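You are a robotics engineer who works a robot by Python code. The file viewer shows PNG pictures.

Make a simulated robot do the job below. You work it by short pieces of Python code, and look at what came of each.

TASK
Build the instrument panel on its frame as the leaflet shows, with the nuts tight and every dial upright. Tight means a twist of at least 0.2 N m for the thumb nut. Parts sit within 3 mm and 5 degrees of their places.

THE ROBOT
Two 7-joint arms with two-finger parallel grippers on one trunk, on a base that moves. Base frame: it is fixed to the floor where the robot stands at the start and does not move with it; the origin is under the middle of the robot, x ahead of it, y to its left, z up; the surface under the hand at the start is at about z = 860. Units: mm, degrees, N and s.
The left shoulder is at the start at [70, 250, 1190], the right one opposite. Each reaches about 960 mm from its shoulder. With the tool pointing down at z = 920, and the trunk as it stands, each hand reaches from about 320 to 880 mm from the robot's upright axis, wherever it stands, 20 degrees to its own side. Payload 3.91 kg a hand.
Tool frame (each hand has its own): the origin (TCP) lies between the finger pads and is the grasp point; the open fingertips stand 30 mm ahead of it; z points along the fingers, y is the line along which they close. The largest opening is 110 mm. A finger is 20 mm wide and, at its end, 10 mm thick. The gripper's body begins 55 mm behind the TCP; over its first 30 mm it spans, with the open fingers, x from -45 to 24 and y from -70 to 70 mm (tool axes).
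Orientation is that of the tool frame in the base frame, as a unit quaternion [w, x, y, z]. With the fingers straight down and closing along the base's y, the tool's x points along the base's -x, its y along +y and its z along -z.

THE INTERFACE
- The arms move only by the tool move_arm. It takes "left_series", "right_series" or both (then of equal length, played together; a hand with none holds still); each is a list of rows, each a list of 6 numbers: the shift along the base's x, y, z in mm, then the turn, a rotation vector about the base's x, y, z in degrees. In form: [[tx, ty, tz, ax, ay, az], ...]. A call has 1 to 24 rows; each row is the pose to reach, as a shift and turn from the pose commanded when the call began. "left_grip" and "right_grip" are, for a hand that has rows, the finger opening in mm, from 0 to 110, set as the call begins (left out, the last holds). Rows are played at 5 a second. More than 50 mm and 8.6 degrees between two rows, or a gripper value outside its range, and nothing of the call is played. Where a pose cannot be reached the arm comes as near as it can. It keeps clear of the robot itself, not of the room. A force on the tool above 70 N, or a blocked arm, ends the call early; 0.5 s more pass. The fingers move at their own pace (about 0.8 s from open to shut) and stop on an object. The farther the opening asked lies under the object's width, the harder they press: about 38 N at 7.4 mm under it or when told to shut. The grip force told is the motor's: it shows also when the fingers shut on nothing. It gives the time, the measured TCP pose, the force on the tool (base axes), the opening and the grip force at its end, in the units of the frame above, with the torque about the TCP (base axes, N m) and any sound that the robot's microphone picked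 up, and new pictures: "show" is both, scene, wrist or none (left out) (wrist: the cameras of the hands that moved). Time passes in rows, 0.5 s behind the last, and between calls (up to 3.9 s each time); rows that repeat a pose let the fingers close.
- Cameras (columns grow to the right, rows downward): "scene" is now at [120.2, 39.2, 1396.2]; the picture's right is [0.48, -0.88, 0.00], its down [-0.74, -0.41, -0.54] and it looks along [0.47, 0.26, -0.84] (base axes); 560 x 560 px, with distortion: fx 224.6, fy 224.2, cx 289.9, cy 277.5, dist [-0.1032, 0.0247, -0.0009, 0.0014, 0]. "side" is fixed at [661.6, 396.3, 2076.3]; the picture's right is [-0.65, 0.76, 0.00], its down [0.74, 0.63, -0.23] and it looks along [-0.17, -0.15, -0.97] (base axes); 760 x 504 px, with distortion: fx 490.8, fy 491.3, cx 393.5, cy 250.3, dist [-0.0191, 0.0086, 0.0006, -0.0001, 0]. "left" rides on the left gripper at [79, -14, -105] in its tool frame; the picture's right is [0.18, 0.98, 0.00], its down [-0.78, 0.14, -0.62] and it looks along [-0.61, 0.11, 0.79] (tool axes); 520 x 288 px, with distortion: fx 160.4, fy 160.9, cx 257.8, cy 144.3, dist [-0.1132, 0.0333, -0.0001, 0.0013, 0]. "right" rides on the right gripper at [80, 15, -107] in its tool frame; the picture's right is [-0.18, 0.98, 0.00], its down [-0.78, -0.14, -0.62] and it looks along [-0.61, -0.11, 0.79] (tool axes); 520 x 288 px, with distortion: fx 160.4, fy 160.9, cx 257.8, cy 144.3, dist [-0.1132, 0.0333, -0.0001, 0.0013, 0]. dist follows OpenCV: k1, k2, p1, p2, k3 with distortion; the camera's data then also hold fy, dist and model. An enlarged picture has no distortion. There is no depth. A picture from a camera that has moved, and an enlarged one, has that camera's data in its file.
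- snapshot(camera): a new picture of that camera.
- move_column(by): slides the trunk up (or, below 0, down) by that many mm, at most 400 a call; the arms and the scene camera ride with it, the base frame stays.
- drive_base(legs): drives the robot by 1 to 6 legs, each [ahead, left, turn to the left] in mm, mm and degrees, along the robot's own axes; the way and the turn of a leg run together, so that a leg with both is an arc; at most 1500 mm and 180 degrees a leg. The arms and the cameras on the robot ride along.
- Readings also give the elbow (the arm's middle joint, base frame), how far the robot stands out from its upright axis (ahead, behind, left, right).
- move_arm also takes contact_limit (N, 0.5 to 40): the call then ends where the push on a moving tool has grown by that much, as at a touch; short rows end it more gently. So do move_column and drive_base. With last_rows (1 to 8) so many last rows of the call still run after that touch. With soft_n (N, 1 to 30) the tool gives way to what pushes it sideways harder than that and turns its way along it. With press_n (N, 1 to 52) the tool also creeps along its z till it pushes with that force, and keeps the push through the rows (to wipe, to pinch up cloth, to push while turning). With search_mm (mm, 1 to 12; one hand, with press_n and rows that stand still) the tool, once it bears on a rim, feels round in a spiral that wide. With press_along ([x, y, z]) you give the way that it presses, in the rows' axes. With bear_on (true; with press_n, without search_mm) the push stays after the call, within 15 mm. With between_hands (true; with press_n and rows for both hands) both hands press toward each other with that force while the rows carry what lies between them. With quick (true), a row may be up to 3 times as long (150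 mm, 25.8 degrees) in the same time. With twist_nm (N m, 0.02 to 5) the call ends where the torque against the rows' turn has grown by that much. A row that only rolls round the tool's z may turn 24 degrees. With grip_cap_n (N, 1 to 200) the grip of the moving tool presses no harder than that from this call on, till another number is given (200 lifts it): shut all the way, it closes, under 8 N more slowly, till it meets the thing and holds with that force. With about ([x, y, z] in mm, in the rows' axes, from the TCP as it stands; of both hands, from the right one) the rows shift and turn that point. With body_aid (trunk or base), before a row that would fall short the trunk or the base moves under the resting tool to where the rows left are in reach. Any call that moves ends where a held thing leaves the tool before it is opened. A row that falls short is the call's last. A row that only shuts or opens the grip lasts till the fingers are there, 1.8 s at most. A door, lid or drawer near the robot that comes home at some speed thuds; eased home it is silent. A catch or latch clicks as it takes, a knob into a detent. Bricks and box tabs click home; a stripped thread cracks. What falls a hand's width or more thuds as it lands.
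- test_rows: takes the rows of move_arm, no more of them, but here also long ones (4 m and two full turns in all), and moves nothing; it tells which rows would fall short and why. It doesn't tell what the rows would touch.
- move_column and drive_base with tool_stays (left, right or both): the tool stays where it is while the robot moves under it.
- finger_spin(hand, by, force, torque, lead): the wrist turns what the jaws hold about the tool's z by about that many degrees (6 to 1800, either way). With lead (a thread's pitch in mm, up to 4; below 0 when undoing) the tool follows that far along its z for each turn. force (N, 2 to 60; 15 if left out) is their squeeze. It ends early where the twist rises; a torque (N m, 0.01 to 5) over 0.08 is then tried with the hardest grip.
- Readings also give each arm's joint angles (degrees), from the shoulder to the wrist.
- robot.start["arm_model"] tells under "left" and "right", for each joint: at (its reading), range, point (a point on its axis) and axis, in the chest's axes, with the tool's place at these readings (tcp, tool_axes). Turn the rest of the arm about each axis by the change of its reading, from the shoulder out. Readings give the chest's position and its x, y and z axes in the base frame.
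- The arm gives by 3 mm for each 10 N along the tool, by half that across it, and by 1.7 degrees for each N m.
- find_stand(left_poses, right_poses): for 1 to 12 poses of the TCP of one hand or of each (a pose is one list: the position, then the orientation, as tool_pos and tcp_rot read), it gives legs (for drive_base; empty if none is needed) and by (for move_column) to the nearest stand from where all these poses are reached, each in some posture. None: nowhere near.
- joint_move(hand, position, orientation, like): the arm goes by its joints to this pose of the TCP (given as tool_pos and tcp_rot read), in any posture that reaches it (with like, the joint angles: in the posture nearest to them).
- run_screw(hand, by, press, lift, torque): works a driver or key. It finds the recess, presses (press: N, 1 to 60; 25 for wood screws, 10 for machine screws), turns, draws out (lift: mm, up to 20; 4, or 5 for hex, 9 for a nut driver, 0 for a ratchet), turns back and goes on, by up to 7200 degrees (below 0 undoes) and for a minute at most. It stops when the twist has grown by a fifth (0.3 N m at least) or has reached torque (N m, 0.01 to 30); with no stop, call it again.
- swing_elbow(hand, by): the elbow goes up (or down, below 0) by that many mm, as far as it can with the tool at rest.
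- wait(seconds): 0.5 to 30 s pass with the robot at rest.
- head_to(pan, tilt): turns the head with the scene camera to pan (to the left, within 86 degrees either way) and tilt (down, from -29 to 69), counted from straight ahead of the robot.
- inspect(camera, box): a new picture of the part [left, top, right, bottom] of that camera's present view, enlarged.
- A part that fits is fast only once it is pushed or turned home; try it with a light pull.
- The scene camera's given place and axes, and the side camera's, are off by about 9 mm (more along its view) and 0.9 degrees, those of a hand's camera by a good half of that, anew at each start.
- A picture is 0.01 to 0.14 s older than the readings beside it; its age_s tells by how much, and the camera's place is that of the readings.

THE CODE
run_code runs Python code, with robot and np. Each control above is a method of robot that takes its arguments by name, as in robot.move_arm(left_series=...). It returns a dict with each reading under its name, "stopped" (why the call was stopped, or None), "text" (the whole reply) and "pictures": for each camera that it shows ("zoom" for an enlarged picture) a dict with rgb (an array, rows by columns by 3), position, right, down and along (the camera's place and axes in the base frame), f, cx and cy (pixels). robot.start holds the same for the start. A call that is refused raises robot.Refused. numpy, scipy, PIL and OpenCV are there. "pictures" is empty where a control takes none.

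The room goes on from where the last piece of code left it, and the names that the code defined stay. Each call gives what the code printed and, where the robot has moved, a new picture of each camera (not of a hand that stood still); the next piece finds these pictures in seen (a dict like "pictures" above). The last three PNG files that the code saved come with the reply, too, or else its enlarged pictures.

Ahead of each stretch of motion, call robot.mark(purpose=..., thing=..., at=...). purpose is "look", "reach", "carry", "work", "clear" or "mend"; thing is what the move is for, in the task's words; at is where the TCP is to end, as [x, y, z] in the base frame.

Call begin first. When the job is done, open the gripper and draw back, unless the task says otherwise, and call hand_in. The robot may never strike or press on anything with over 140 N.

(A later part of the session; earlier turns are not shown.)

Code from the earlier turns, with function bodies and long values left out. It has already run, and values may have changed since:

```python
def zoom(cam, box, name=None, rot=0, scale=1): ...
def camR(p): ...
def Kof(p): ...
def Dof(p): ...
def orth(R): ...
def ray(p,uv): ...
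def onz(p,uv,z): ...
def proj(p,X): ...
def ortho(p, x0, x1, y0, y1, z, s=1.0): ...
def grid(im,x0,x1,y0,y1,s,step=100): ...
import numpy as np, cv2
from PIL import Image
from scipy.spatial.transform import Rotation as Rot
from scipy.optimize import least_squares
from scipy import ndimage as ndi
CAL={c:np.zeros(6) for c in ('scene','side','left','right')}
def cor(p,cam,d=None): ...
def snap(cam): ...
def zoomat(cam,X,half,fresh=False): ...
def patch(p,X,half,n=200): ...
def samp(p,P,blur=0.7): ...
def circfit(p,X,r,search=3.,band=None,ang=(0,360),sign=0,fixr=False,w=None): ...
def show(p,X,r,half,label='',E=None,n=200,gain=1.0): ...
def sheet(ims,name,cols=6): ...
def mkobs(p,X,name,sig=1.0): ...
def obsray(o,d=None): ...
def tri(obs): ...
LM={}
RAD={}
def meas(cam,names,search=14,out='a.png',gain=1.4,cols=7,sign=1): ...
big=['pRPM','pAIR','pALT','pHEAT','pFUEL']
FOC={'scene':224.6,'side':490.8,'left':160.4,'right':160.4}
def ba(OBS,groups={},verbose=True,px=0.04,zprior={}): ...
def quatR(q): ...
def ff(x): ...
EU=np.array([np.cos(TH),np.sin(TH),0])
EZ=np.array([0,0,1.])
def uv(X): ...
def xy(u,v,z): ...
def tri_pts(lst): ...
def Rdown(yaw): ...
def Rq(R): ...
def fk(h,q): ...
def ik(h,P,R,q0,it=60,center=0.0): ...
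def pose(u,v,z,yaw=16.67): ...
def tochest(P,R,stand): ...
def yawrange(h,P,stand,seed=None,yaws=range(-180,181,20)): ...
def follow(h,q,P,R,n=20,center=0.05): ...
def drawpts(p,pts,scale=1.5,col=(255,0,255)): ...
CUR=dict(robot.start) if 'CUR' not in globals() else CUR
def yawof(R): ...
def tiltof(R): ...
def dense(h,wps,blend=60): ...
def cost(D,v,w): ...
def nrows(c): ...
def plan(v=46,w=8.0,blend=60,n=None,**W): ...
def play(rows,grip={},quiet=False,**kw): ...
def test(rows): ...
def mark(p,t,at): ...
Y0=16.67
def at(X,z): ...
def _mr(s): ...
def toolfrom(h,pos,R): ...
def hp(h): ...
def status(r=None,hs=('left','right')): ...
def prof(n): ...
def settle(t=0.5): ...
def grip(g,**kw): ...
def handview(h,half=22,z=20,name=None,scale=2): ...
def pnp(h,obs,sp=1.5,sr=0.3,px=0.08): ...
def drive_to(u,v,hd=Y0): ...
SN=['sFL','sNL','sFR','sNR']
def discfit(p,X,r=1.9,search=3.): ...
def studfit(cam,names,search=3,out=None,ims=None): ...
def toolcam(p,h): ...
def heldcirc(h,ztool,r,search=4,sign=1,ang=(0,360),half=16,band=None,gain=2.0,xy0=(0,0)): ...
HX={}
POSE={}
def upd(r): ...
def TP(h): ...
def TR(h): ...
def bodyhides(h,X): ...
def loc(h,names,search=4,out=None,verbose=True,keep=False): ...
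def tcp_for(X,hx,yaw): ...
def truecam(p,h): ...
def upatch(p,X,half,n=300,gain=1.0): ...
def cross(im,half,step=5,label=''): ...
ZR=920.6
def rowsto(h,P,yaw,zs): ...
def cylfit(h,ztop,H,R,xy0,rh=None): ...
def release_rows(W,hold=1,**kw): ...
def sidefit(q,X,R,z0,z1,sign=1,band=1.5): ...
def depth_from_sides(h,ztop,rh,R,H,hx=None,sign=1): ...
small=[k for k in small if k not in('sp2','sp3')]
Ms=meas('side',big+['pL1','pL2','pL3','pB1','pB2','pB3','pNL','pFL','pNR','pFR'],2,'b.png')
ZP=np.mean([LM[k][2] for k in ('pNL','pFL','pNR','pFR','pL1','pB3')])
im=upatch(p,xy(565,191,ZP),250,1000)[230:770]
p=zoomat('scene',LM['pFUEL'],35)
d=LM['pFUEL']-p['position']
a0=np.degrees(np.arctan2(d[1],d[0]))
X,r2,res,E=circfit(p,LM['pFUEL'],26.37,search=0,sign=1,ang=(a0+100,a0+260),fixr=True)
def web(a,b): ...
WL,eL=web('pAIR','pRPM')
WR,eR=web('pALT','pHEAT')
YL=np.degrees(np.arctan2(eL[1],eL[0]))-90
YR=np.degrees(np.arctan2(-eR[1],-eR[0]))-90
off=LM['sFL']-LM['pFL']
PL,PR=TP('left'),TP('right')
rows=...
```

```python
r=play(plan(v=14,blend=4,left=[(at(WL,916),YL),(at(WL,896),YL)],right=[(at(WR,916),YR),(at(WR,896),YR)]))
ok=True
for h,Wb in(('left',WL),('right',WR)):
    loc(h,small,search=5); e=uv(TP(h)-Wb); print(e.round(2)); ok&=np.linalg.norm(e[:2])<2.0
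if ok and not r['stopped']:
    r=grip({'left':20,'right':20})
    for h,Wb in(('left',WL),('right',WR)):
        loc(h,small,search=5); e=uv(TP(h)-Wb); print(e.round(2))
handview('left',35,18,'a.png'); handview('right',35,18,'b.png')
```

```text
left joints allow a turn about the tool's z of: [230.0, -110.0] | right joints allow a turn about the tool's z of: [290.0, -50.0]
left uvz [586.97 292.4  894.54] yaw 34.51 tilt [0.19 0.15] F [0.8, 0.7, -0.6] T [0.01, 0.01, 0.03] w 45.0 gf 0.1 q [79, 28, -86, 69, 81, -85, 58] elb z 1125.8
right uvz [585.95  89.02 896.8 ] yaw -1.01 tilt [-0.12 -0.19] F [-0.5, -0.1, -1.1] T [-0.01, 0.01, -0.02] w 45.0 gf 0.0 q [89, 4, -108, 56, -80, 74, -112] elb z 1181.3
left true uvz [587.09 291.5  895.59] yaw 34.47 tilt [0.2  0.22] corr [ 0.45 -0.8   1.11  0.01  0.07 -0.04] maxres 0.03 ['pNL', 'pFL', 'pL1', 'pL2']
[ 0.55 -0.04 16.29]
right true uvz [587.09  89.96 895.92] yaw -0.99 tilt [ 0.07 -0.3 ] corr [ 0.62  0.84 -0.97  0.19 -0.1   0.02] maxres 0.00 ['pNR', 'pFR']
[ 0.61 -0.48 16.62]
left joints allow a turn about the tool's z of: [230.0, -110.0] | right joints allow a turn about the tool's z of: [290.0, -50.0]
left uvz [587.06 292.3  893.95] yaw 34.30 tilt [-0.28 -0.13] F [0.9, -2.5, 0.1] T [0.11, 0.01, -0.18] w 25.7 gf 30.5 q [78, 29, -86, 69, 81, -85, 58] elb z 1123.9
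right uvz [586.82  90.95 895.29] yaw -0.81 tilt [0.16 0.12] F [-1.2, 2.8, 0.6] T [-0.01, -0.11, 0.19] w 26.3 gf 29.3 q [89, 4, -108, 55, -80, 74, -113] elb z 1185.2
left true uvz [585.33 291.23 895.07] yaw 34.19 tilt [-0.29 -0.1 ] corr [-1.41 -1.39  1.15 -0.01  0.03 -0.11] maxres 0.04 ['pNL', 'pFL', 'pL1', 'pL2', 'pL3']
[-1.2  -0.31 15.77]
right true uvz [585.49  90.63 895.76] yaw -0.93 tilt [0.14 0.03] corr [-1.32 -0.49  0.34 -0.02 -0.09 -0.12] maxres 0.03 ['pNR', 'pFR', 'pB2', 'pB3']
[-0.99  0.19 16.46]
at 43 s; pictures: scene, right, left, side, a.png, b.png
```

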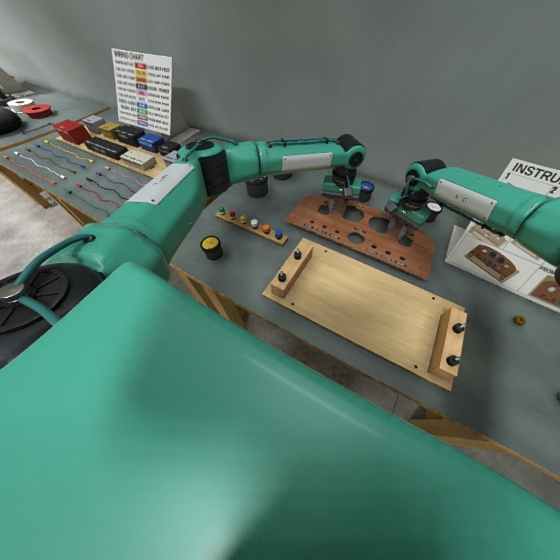

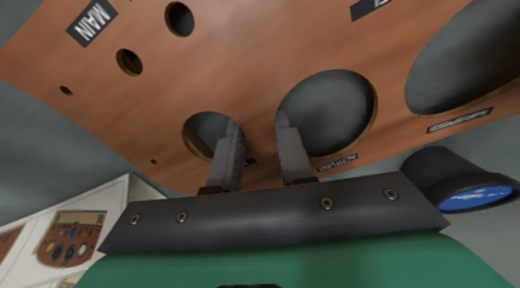

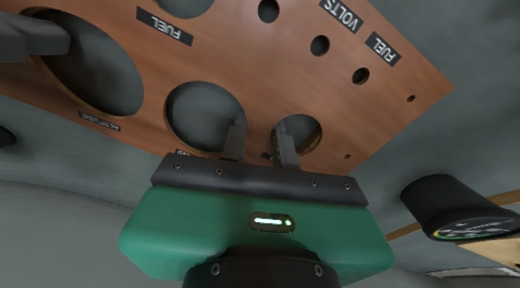

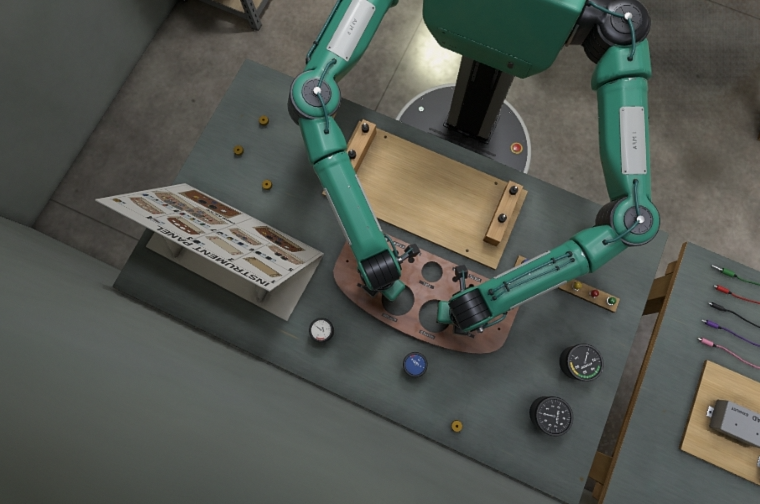

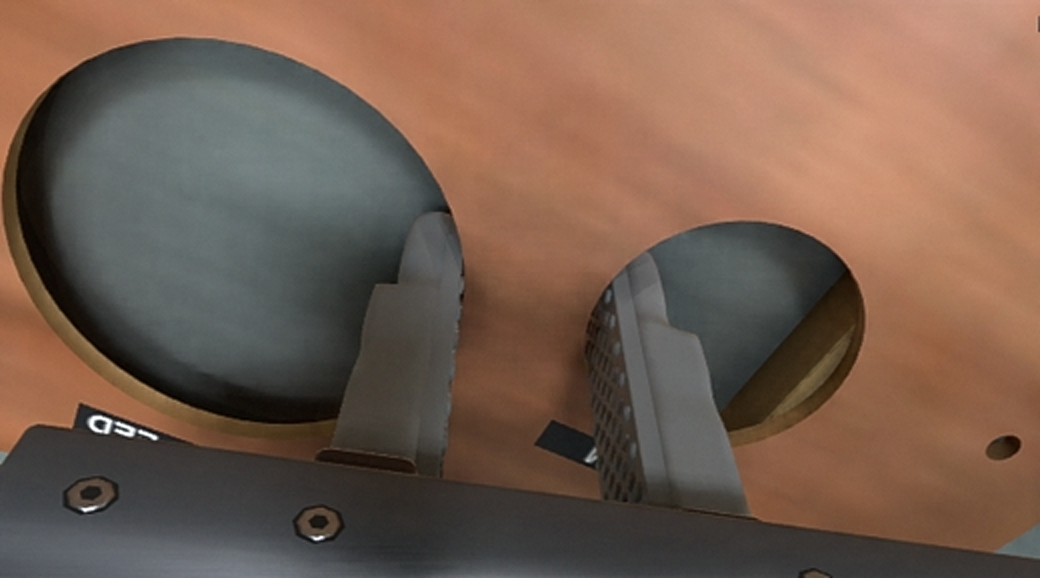

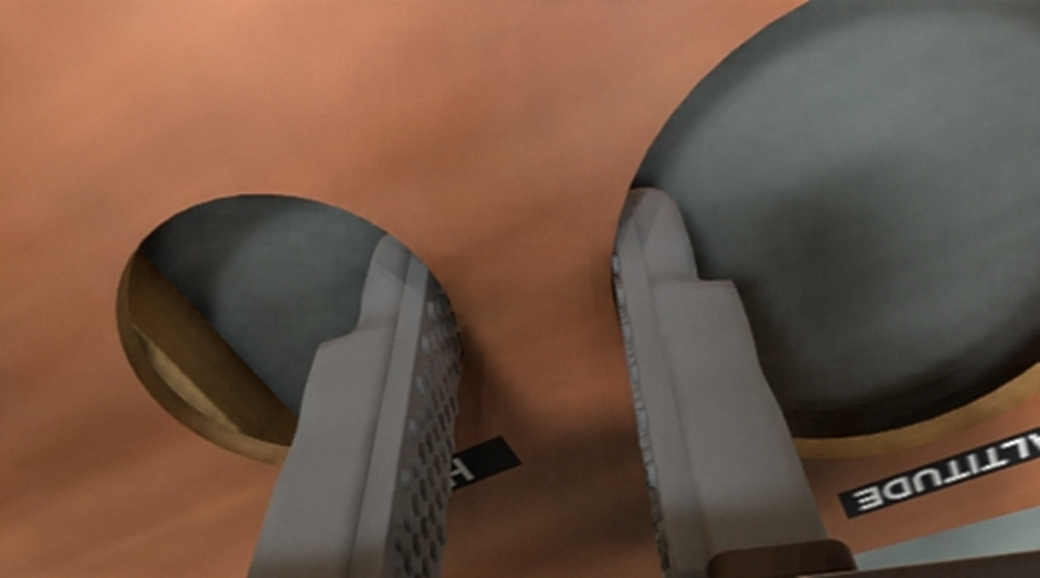

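```python
PK=['pNL','pFL','pNR','pFR','pL1','pL2','pL3','pB1','pB2','pB3']+big
c0=np.mean([LM[k] for k in PK[:4]],0); c0[2]=ZP
PM={k:at(LM[k],ZP)-c0 for k in PK}     # panel model, origin in the middle of the four stud holes, top face
CS=np.mean([LM[k] for k in SN],0)
for k in big: RAD[k]=Ms[k]['r']
d=CS-c0-1.5*EU; d[2]=0
POSE.clear()
mark('carry','panel',at(WL+d,955))
rows=plan(v=32,blend=[35,15],left=[(TP('left')+[0,0,112],None),(TP('left')+d+[0,0,112],None),(TP('left')+d+[0,0,95],None)])
rows['right']=rows['left']; print(len(rows['left'])); test(rows)
r=play(rows); r=settle(); status(r)
a=zoom('side',[300,100,560,280],'a.png',0,1.5)
p=zoomat('scene',CS,200); Image.fromarray(p['rgb']).resize((1100,1100),Image.LANCZOS).save('b.png')
```

```text
15
every row is in reach
left joints allow a turn about the tool's z of: [270.0, -70.0] | right joints allow a turn about the tool's z of: [270.0, -90.0]
left uvz [338.26 191.24 990.14] yaw 34.44 tilt [-0.08 -0.12] F [1.8, -1.0, -1.3] T [-0.06, 0.02, -0.08] w 26.2 gf 29.9 q [83, 35, -84, 119, 86, -94, 101] elb z 1156.2
right uvz [340.63  -9.8  991.86] yaw -0.48 tilt [0.   0.03] F [-2.3, 1.7, -1.2] T [0.06, -0.09, 0.35] w 26.3 gf 29.1 q [105, 33, -109, 119, -84, 75, -80] elb z 1277.3
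left uvz [338.65 191.23 989.83] yaw 34.38 tilt [-0.1  -0.13] F [1.7, -2.5, -0.4] T [-0.04, 0.01, 0.0] w 26.2 gf 30.1 q [83, 35, -84, 119, 86, -94, 101] elb z 1156.2
right uvz [340.8   -9.85 991.46] yaw -0.54 tilt [-0.01  0.03] F [-2.2, 2.1, -0.7] T [0.06, -0.05, 0.33] w 26.3 gf 29.6 q [105, 33, -109, 119, -84, 75, -80] elb z 1278.1
at 46 s; pictures: scene, right, left, side, a.png, b.png
```

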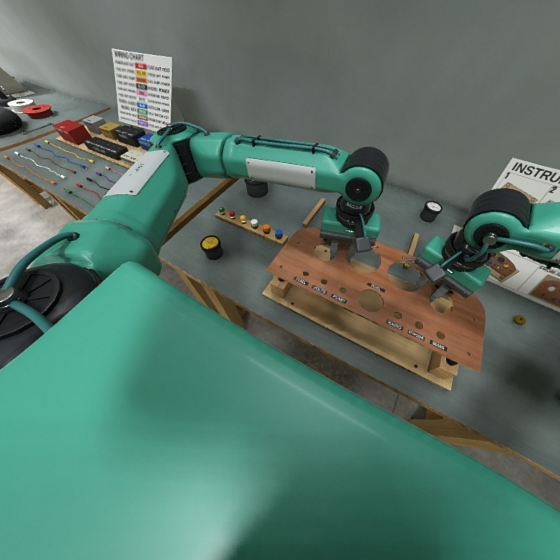

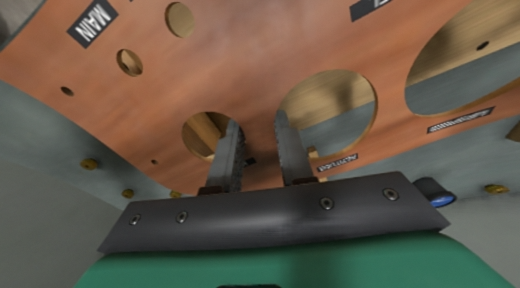

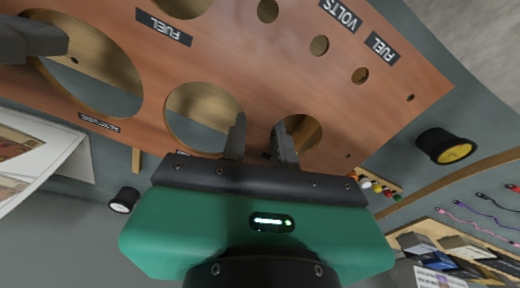

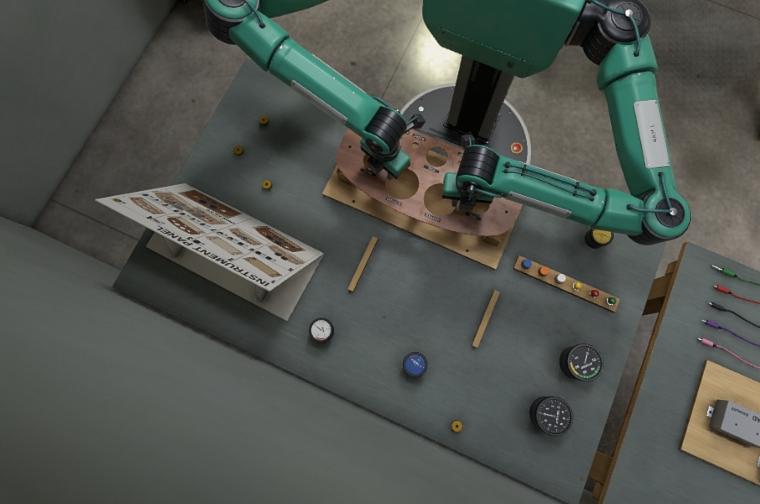

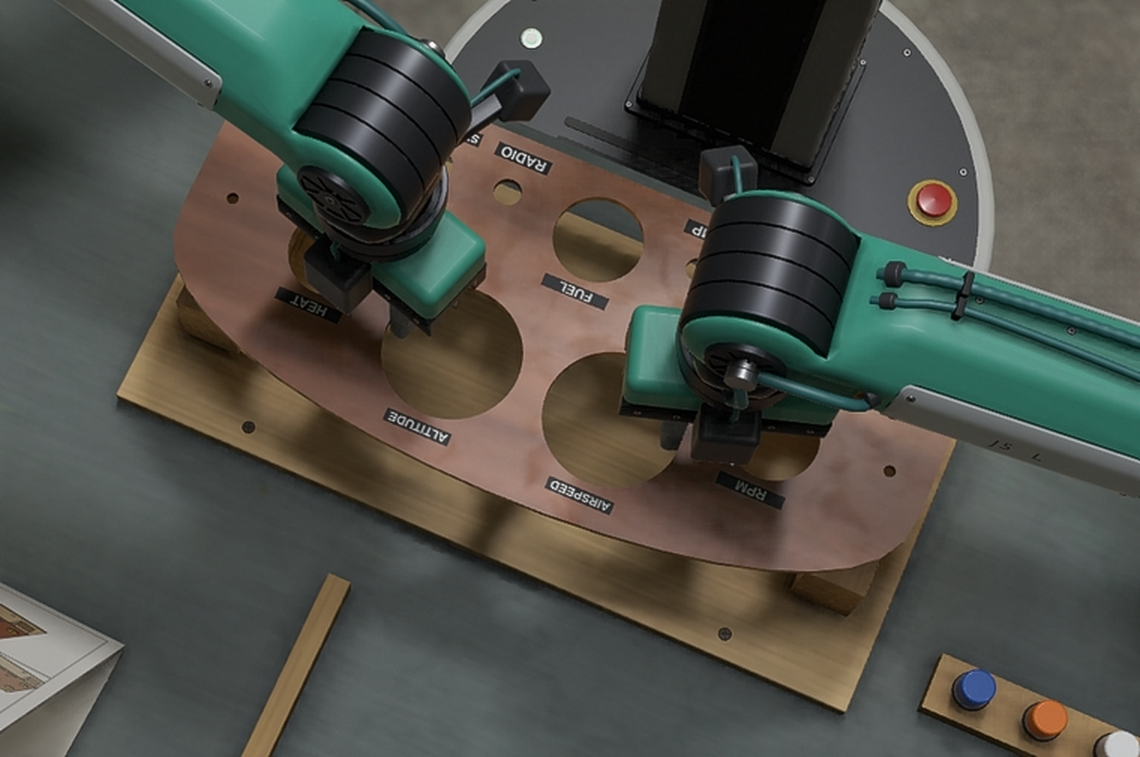

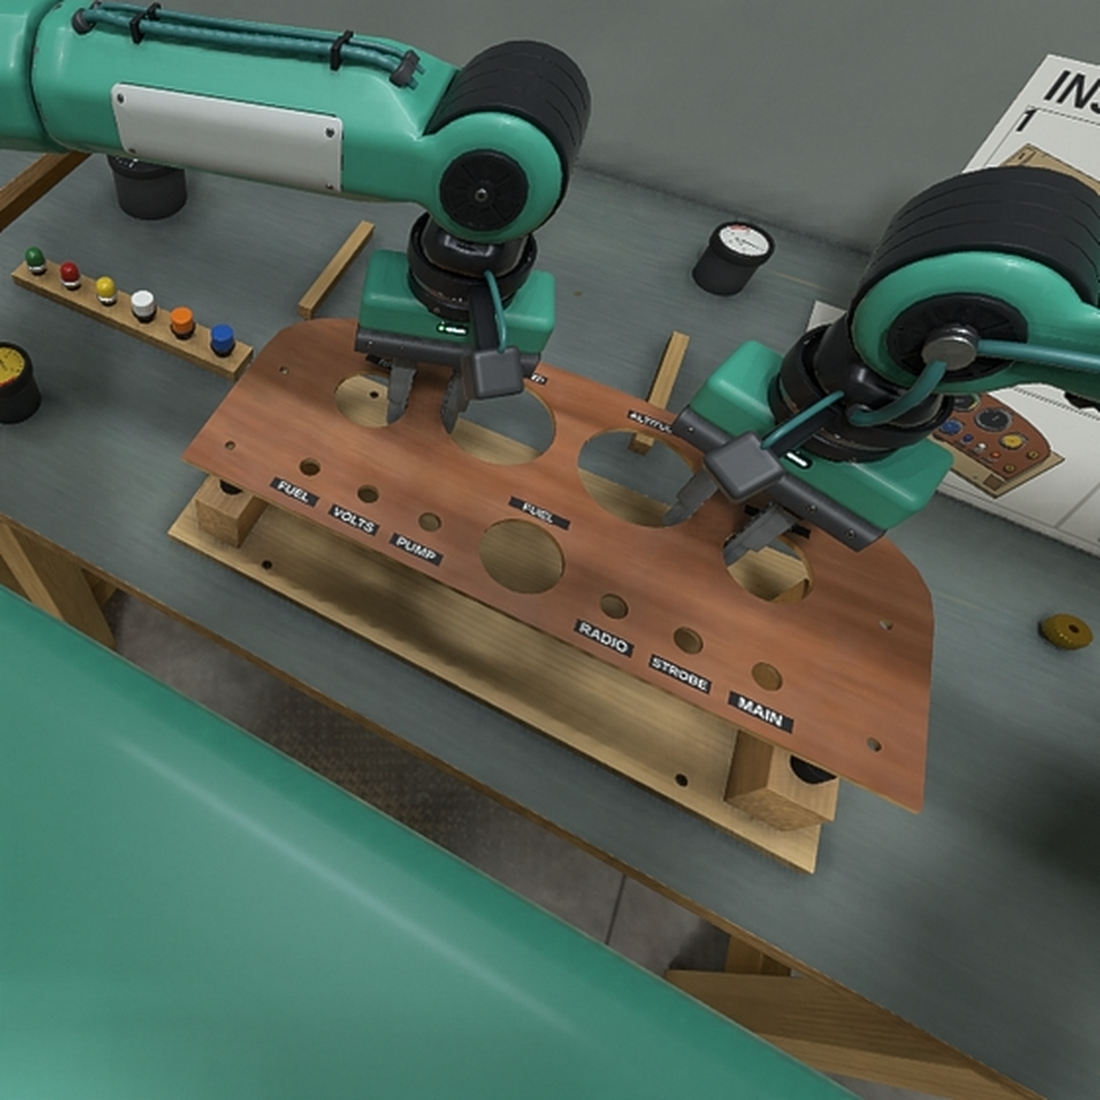

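```python
lib11=r'''
def panelpts(x):
    R=Rot.from_rotvec(np.radians(x[3:])).as_matrix(); return {k:x[:3]+R@PM[k] for k in PM}
def gather(cam,pts,kind,search,ims):
    obs=[]
    for k,X0 in pts.items():
        if cam in('left','right') and bodyhides(cam,X0): continue
        p=zoomat(cam,X0,RAD[k]+search+4)
        if p is None: continue
        kw=dict(w=[1,-1,0]) if kind=='p' else dict(sign=1)
        X,r2,res,E=circfit(p,X0,RAD[k],search=search,**kw)
        good=res<0.11 and abs(r2-RAD[k])<0.3 and len(E)>60
        u=proj(p,X+np.array([[a,b,0] for a,b in((1,0),(-1,0),(0,1),(0,-1))])*(r2+.3)); H,W=p['rgb'].shape[:2]
        good=good and u.min()>0 and u[:,0].max()<W and u[:,1].max()<H
        if good:
            o=mkobs(p,X,k); o.update(X=X,r=r2,res=res,kind=kind); obs.append(o)
            ims.append(show(p,X,r2,r2+4,'%s %s'%(cam,k),gain=1.3,n=130))
    return obs
def panelfit(x0,statics,search=5,out='a.png',cams=('scene','side','left','right'),keys=None):
    ims=[]; obs=[]; pp=panelpts(x0); keys=keys or PK[:10]
    for c in cams:
        obs+=gather(c,{k:pp[k] for k in keys},'p',search,ims)+gather(c,{k:LM[k] for k in statics},'s',4,ims)
    sheet(ims,out,10)
    cs=['scene','left','right']
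    def rep(x,obs):
        pp=panelpts(x[:6]); e=[]
        for o in obs:
            d=CAL[o['cam']]+(x[6+6*cs.index(o['cam']):][:6] if o['cam']!='side' else 0)
            X=pp[o['name']] if o['kind']=='p' else LM[o['name']]
            c=Rot.from_rotvec(np.radians(d[3:])).inv().apply(o['R']@(X-o['pos'])-d[:3]); e.append((c[:2]/c[2]-o['n'])*FOC[o['cam']])
        return np.array(e)
    x=np.r_[x0,np.zeros(18)]; pr=np.tile([1,1,1,.12,.12,.12],3)
    while True:
        s=least_squares(lambda x:np.r_[rep(x,obs).ravel()/0.05,x[6:]/pr],x,loss='soft_l1',f_scale=2); x=s.x
        e=np.linalg.norm(rep(x,obs),axis=1)
        if e.max()<0.22: break
        o=obs.pop(int(e.argmax()))
    sd=np.sqrt(np.diag(np.linalg.inv(s.jac.T@s.jac)))
    print('panel',uv(x[:3]).round(2),'rot(u,v,z)',uv(x[3:6]).round(3),'sd',sd[:6].round(2),'n',{c:(sum(o['cam']==c and o['kind']=='p' for o in obs),sum(o['cam']==c and o['kind']=='s' for o in obs)) for c in cams},'med',np.median(e).round(3))
    pp=panelpts(x[:6])
    for k in('NL','FL','NR','FR'): print('  hole',k,'- stud top',uv(pp['p'+k]-LM['s'+k]).round(2))
    return x[:6]
'''
open('lib11.py','w').write(lib11); exec(lib11)
STAT=['scrFL','scrFR','scrNL','scrNR','n1','n2','n3','n4']
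xp=panelfit(np.r_[at(CS,974),0,0,0],STAT)
```

```text
panel [282.13  89.85 975.19] rot(u,v,z) [-0.085 -0.082  0.484] sd [0.05 0.06 0.1  0.02 0.04 0.01] n {'scene': (10, 4), 'side': (2, 6), 'left': (4, 1), 'right': (4, 3)} med 0.023
  hole NL - stud top [-2.22 -1.51 22.46]
  hole FL - stud top [-2.27 -0.9  22.58]
  hole NR - stud top [ 1.19 -1.51 23.07]
  hole FR - stud top [ 1.15 -0.88 23.18]
at 46 s; pictures: a.png
```

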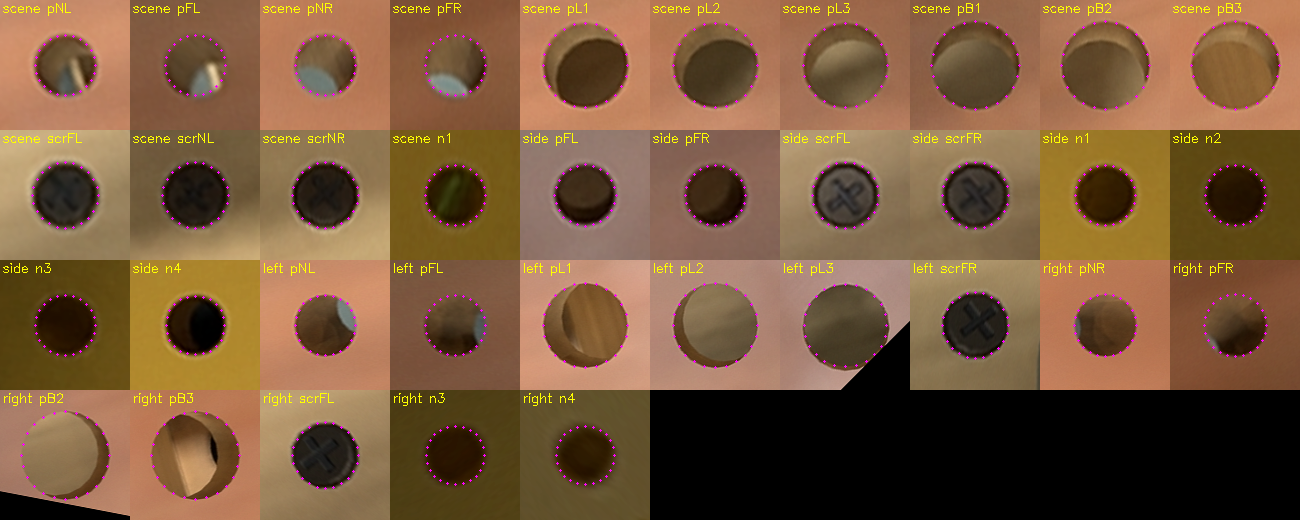

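```python
def panelrows(xp,zs,fr=None,rot=True):
    """both hands move as one body so that the panel comes over the studs, at top heights zs"""
    rows={}; fr=fr or [1]*len(zs)
    for h in('left','right'):
        P=np.array(CUR[h+'_tool_pos']); rw=[]
        for z,f in zip(zs,fr):
            rv=-xp[3:]*f*rot; Rr=Rot.from_rotvec(rv,degrees=True).as_matrix()
            t=(at(CS,xp[2])-xp[:3])*f; t[2]=z-xp[2]
            rw.append([round(float(a),3) for a in np.r_[Rr@(P-xp[:3])-(P-xp[:3])+t,rv]])
        rows[h]=rw
    return rows
rows=panelrows(xp,[973,968.5,964,960.5,959,958.6],[.4,.9,1,1,1,1])
r=play(rows); r=settle(); status(r)
xp=panelfit(np.r_[at(CS,958.6),0,0,0],STAT,search=3)
```

```text
left joints allow a turn about the tool's z of: [270.0, -70.0] | right joints allow a turn about the tool's z of: [250.0, -90.0]
left uvz [340.67 193.59 972.99] yaw 33.87 tilt [-0.01 -0.1 ] F [0.9, -3.3, -1.1] T [-0.04, -0.03, -0.19] w 26.2 gf 29.9 q [82, 35, -85, 119, 84, -93, 100] elb z 1145.2
right uvz [339.93  -7.69 975.56] yaw -1.14 tilt [0.02 0.02] F [-0.6, 2.8, -0.3] T [0.07, 0.01, 0.28] w 26.3 gf 29.6 q [104, 33, -110, 118, -86, 74, -79] elb z 1268.1
left uvz [340.74 193.57 972.88] yaw 33.88 tilt [-0.02 -0.1 ] F [1.1, -1.9, -1.6] T [-0.01, -0.06, -0.21] w 26.2 gf 30.0 q [82, 35, -85, 119, 84, -93, 100] elb z 1145.2
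right uvz [340.01  -7.72 975.55] yaw -1.13 tilt [0.01 0.03] F [-1.2, 2.9, -0.6] T [0.03, -0.04, 0.26] w 26.3 gf 29.7 q [104, 33, -110, 118, -86, 74, -79] elb z 1268.1
panel [282.72  92.26 958.01] rot(u,v,z) [-0.1   -0.094 -0.179] sd [0.04 0.05 0.1  0.02 0.04 0.01] n {'scene': (10, 4), 'side': (3, 6), 'left': (4, 1), 'right': (4, 4)} med 0.018
  hole NL - stud top [0.74 1.37 5.23]
  hole FL - stud top [0.69 1.06 5.36]
  hole NR - stud top [-0.59  1.37  5.94]
  hole FR - stud top [-0.63  1.07  6.07]
at 48 s; pictures: scene, right, left, side, a.png
```

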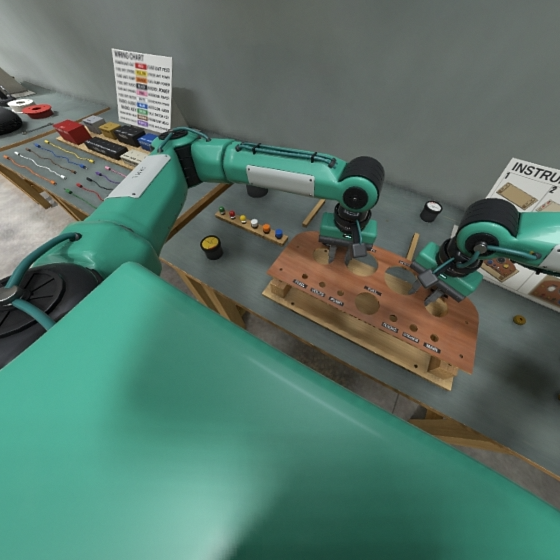

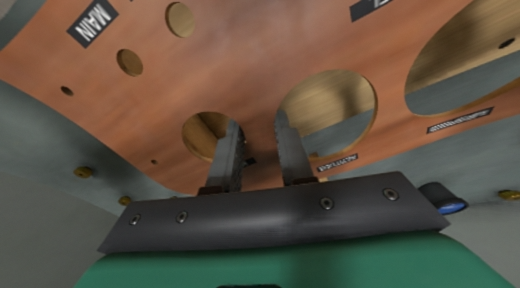

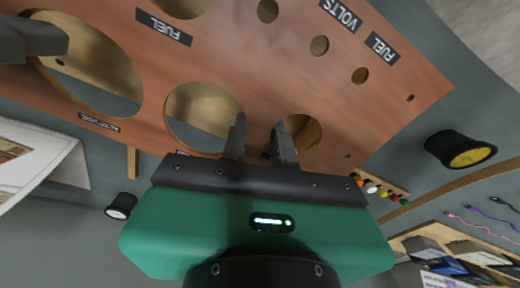

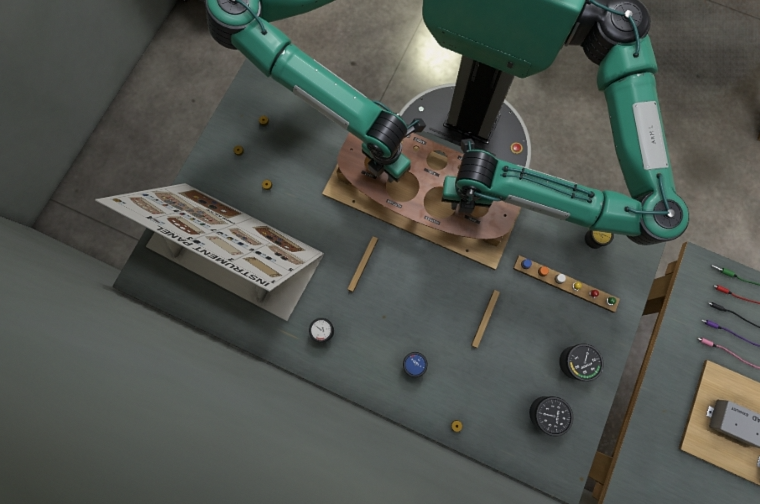

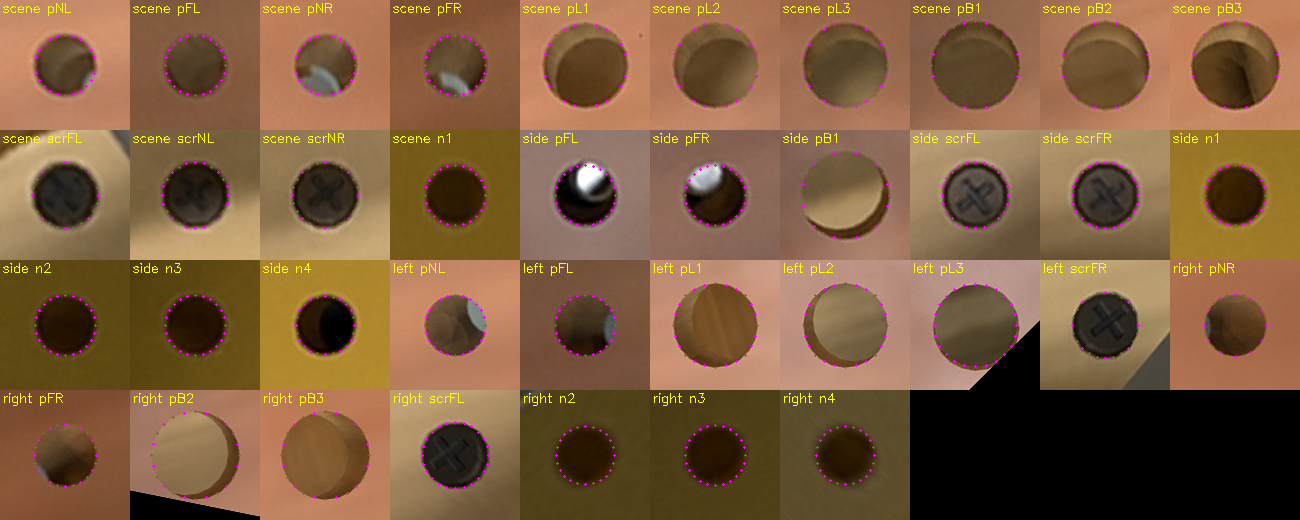

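```python
xq=xp.copy(); xq[3:5]=0
rows=panelrows(xq,[xp[2]-0.1,xp[2]-0.3],[.4,.75])
r=play(rows); 
xp=panelfit(np.r_[at(CS,957.7),0,0,0],STAT,search=3)
```

```text
left joints allow a turn about the tool's z of: [270.0, -70.0] | right joints allow a turn about the tool's z of: [250.0, -90.0]
left uvz [341.79 191.89 973.64] yaw 33.74 tilt [-0.   -0.24] F [0.5, -3.1, -0.9] T [0.03, 0.0, -0.26] w 26.2 gf 29.9 q [82, 35, -85, 118, 84, -93, 100] elb z 1145.9
right uvz [338.11 -10.05 974.86] yaw -1.26 tilt [0.01 0.1 ] F [-0.3, 3.1, -0.7] T [0.04, 0.0, 0.23] w 25.9 gf 29.6 q [104, 33, -110, 118, -86, 74, -79] elb z 1268.4
panel [283.5   91.58 957.81] rot(u,v,z) [-0.1   -0.069 -0.23 ] sd [0.05 0.06 0.1  0.03 0.05 0.01] n {'scene': (10, 4), 'side': (3, 6), 'left': (4, 1), 'right': (4, 3)} med 0.023
  hole NL - stud top [1.7  0.72 5.04]
  hole FL - stud top [1.65 0.33 5.14]
  hole NR - stud top [0.   0.71 5.75]
  hole FR - stud top [-0.03  0.34  5.84]
at 49 s; pictures: scene, side, a.png
```

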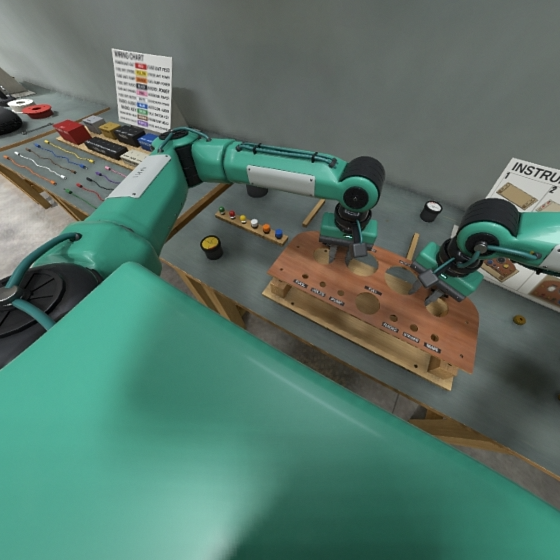

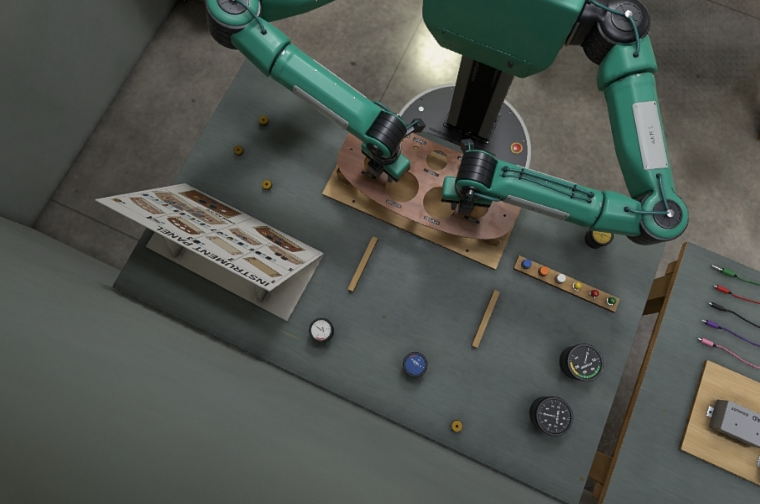

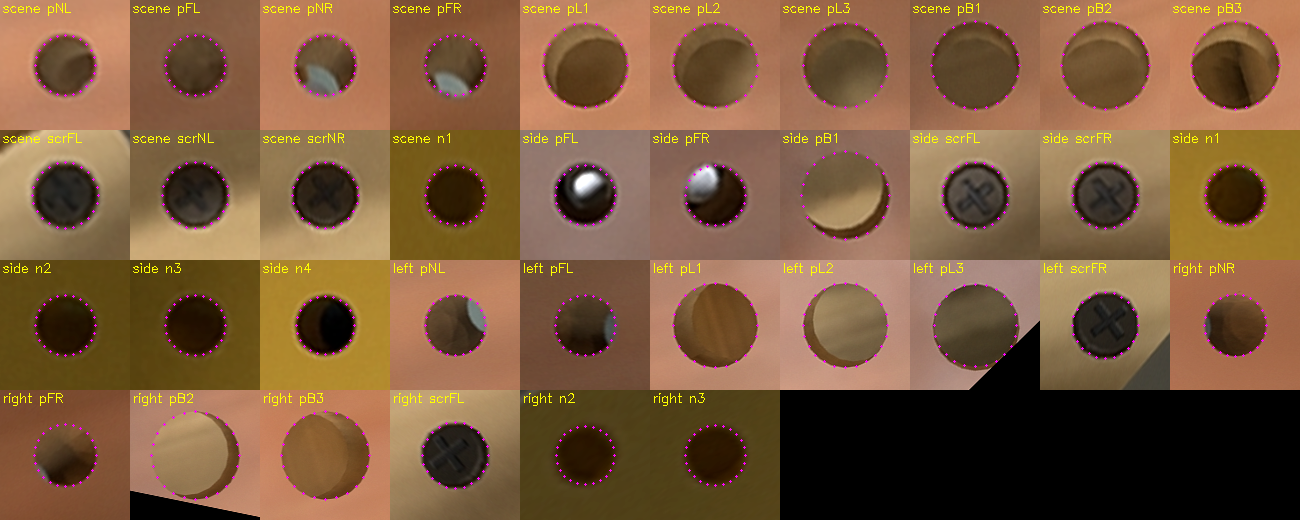

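```python
xq=xp.copy(); xq[3:5]=0
rows=panelrows(xq,[xp[2]-0.1,xp[2]-0.3],[.5,.85])
r=play(rows); 
xp=panelfit(np.r_[at(CS,957.5),0,0,0],STAT,search=3)
```

```text
left joints allow a turn about the tool's z of: [270.0, -70.0] | right joints allow a turn about the tool's z of: [250.0, -90.0]
left uvz [341.14 193.45 974.05] yaw 33.81 tilt [-0.09 -0.23] F [2.0, -5.5, -1.4] T [0.06, -0.08, -0.23] w 26.2 gf 30.3 q [81, 35, -85, 119, 84, -93, 100] elb z 1147.9
right uvz [339.38 -10.03 974.7 ] yaw -1.12 tilt [0.06 0.06] F [-1.7, 4.0, -1.6] T [-0.05, -0.01, 0.28] w 25.9 gf 28.9 q [104, 33, -110, 119, -86, 74, -79] elb z 1268.4
panel [282.54  91.4  957.55] rot(u,v,z) [-0.123 -0.11  -0.121] sd [0.04 0.05 0.1  0.02 0.04 0.01] n {'scene': (10, 4), 'side': (3, 6), 'left': (4, 1), 'right': (4, 4)} med 0.025
  hole NL - stud top [0.35 0.47 4.67]
  hole FL - stud top [0.3  0.24 4.83]
  hole NR - stud top [-0.57  0.47  5.55]
  hole FR - stud top [-0.6   0.24  5.7 ]
at 50 s; pictures: scene, side, a.png
```

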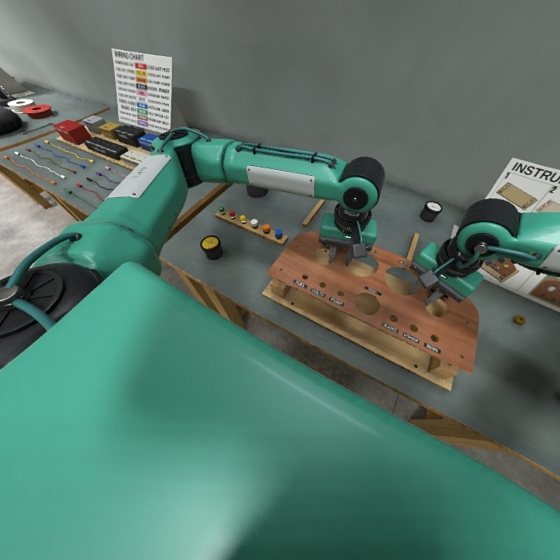

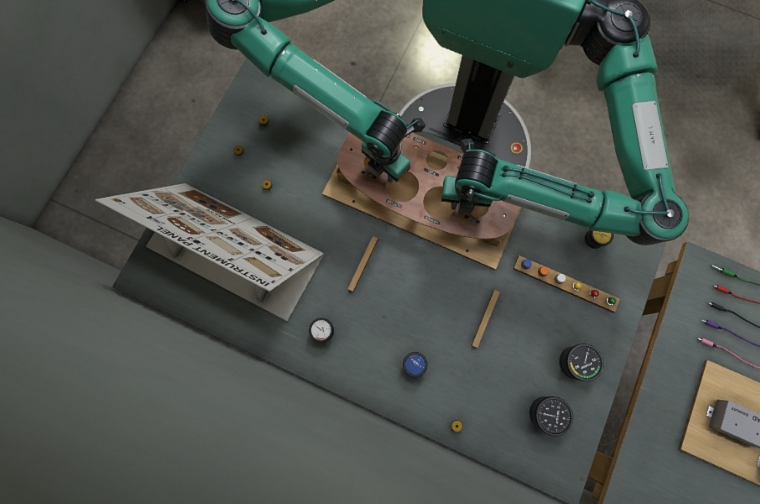

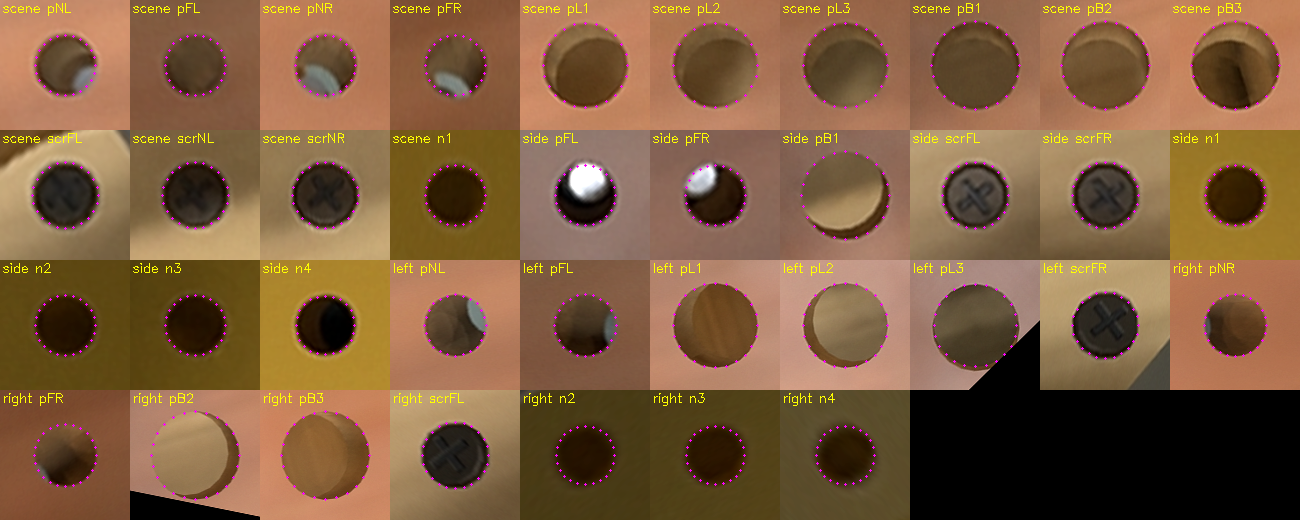

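```python
zs=np.array([956.8,955.8,954.5,953,951,948.5,945.5,942.5,940,938.6])
rw=[[0,0,round(float(z-xp[2]),2),0,0,0] for z in zs]
r=play({'left':rw,'right':rw},contact_limit=10)
zg=(CUR['left_tool_pos'][2]+CUR['right_tool_pos'][2])/2-16.5; print(zg)
xp=panelfit(np.r_[at(CS,zg),0,0,0],STAT,search=3,cams=('scene','side'))
p=zoomat('scene',CS,200); Image.fromarray(p['rgb']).resize((1100,1100),Image.LANCZOS).save('b.png')
```

```text
left joints allow a turn about the tool's z of: [270.0, -70.0] | right joints allow a turn about the tool's z of: [250.0, -90.0]
left uvz [341.13 191.45 955.16] yaw 33.80 tilt [-0.09 -0.15] F [-0.5, -4.5, 4.3] T [0.04, -0.01, -0.21] w 26.2 gf 29.8 q [80, 35, -86, 118, 82, -92, 100] elb z 1136.4
right uvz [340.2  -10.79 958.02] yaw -1.04 tilt [0.06 0.12] F [0.2, 3.7, 2.3] T [0.05, 0.18, 0.35] w 25.9 gf 29.7 q [102, 33, -111, 118, -88, 72, -79] elb z 1260.4
938.7
panel [282.72  90.94 939.8 ] rot(u,v,z) [ 0.006  0.642 -0.182] sd [0.19 0.13 0.68 0.3  1.16 0.06] n {'scene': (7, 3), 'side': (0, 6)} med 0.02
  hole NL - stud top [  0.76   0.05 -12.1 ]
  hole FL - stud top [  0.7   -0.27 -12.99]
  hole NR - stud top [ -0.6    0.04 -12.13]
  hole FR - stud top [ -0.64  -0.26 -13.03]
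at 52 s; pictures: scene, right, left, side, a.png, b.png
```

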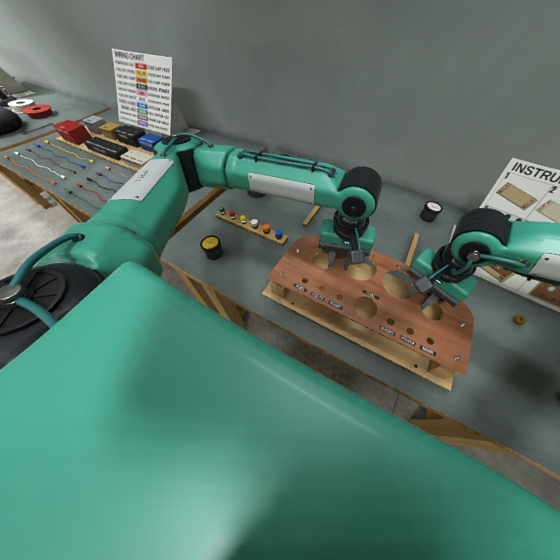

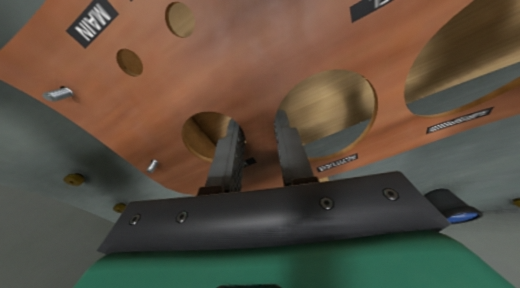

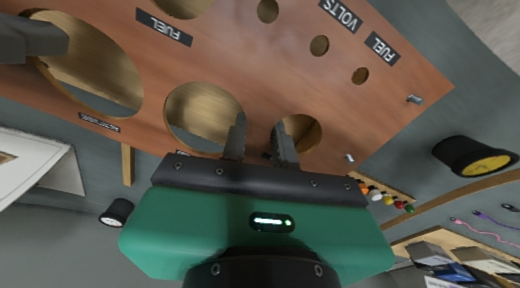

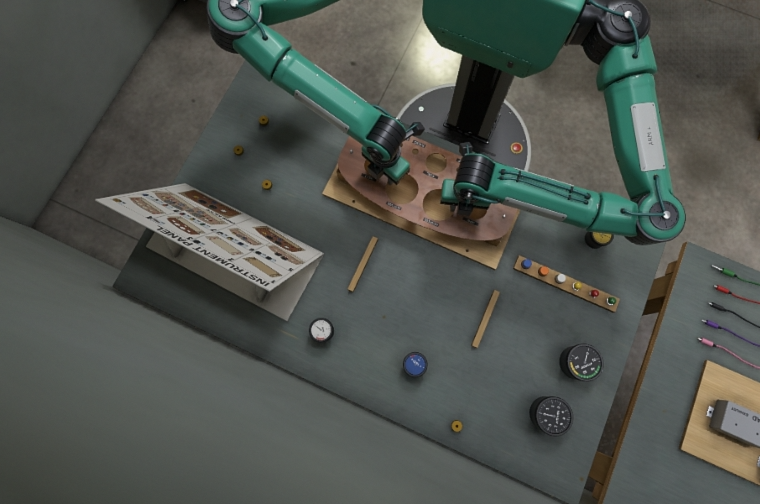

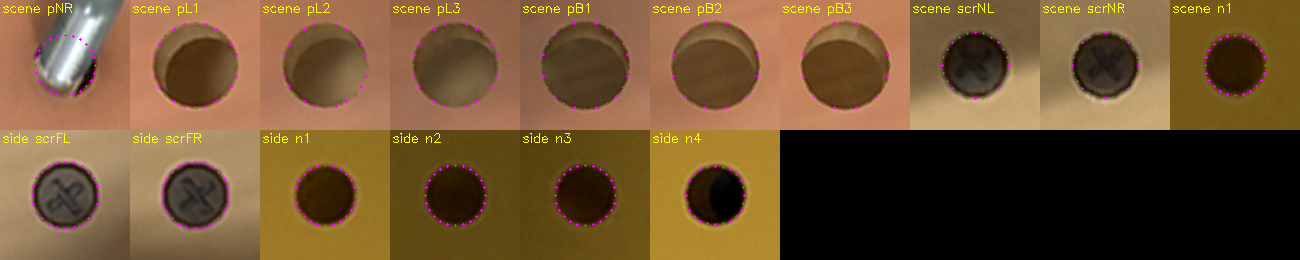

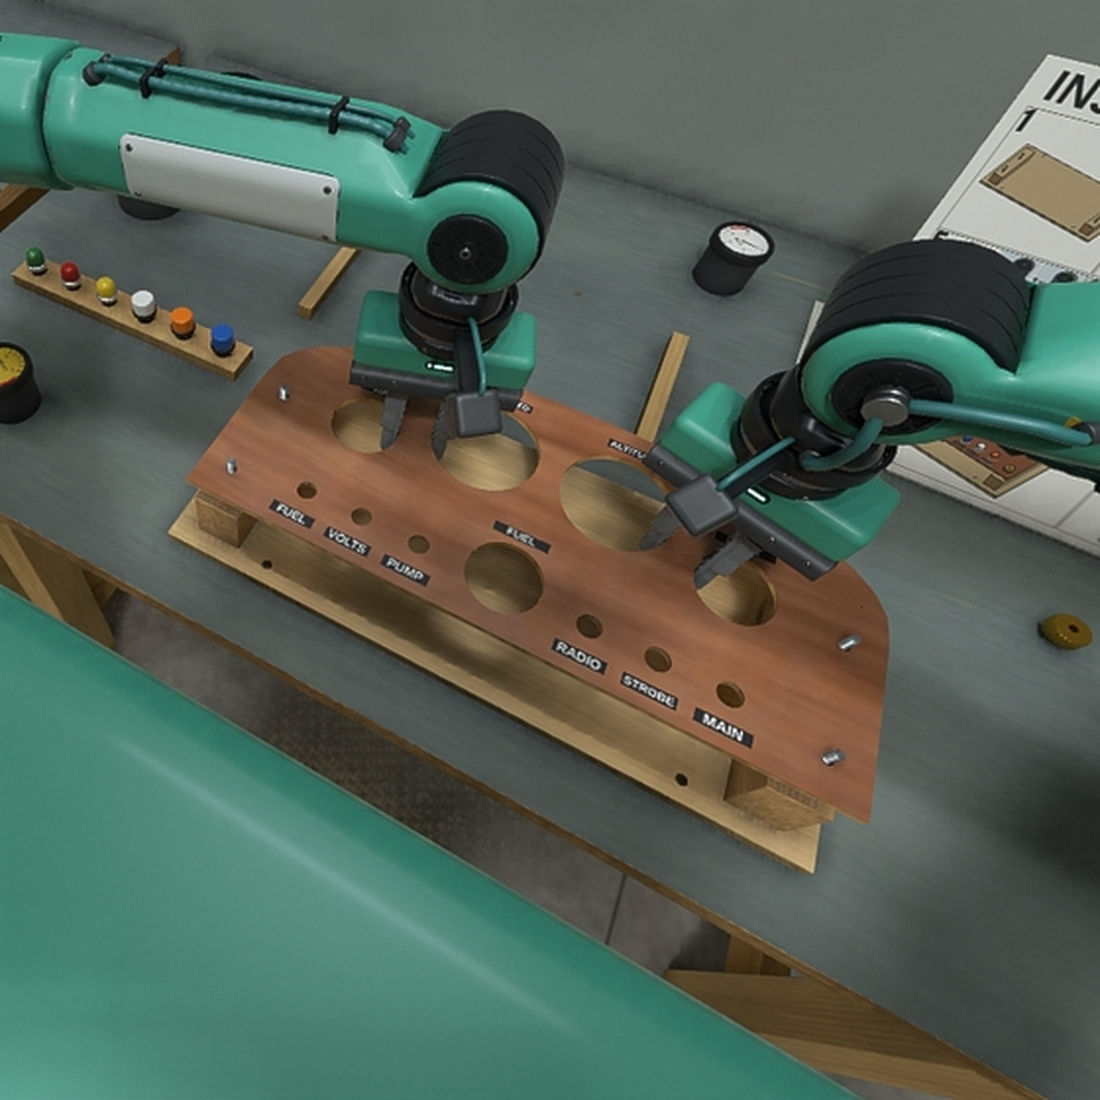

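```python
ims=[]
for h,k in(('right','sNR'),('left','sNL'),('right','sFR')):
    p=zoomat(h,at(LM[k],946),8); c=p['position']; d=at(c-LM[k],0); d/=np.linalg.norm(d); e=np.cross(EZ,d)
    Xt,_,_=discfit(p,LM[k],1.92,3)
    zz=np.linspace(956,934,440); ss=np.linspace(-6,6,240)
    P=at(Xt,0)+d*2.8+zz[:,None,None]*EZ+ss[None,:,None]*e
    im=samp(p,P,0.3).clip(0,255).astype(np.uint8).copy()
    for z in range(935,956): cv2.line(im,(0,int((956-z)*20)),(20 if z%5 else 40,int((956-z)*20)),(255,255,0),1)
    ims.append(im)
    g=samp(p,P,0.3)[110:330,100:140].mean((1,2)); g-=ndi.gaussian_filter1d(g,20); F=np.abs(np.fft.rfft(g*np.hanning(len(g)),8192)); f=np.fft.rfftfreq(8192,0.05); m=(f>0.4)&(f<2.5); print(k,'pitch',1/f[m][F[m].argmax()])
Image.fromarray(np.hstack(ims)).save('a.png')
ims=[]
for cam,k in(('scene','n1'),('side','n4'),('side','n1'),('right','n3')):
    p=zoomat(cam,LM[k],22); X,r2,res,E=circfit(p,LM[k],3.33,search=3,sign=1); ims.append(cross(upatch(p,X,25,400,1.8),25,5,cam+k))
sheet(ims,'b.png',4)
```

```text
sNR pitch 1.011358024691358
sNL pitch 0.9869879518072289
sFR pitch 1.0138613861386139
at 52 s; pictures: a.png, b.png
```

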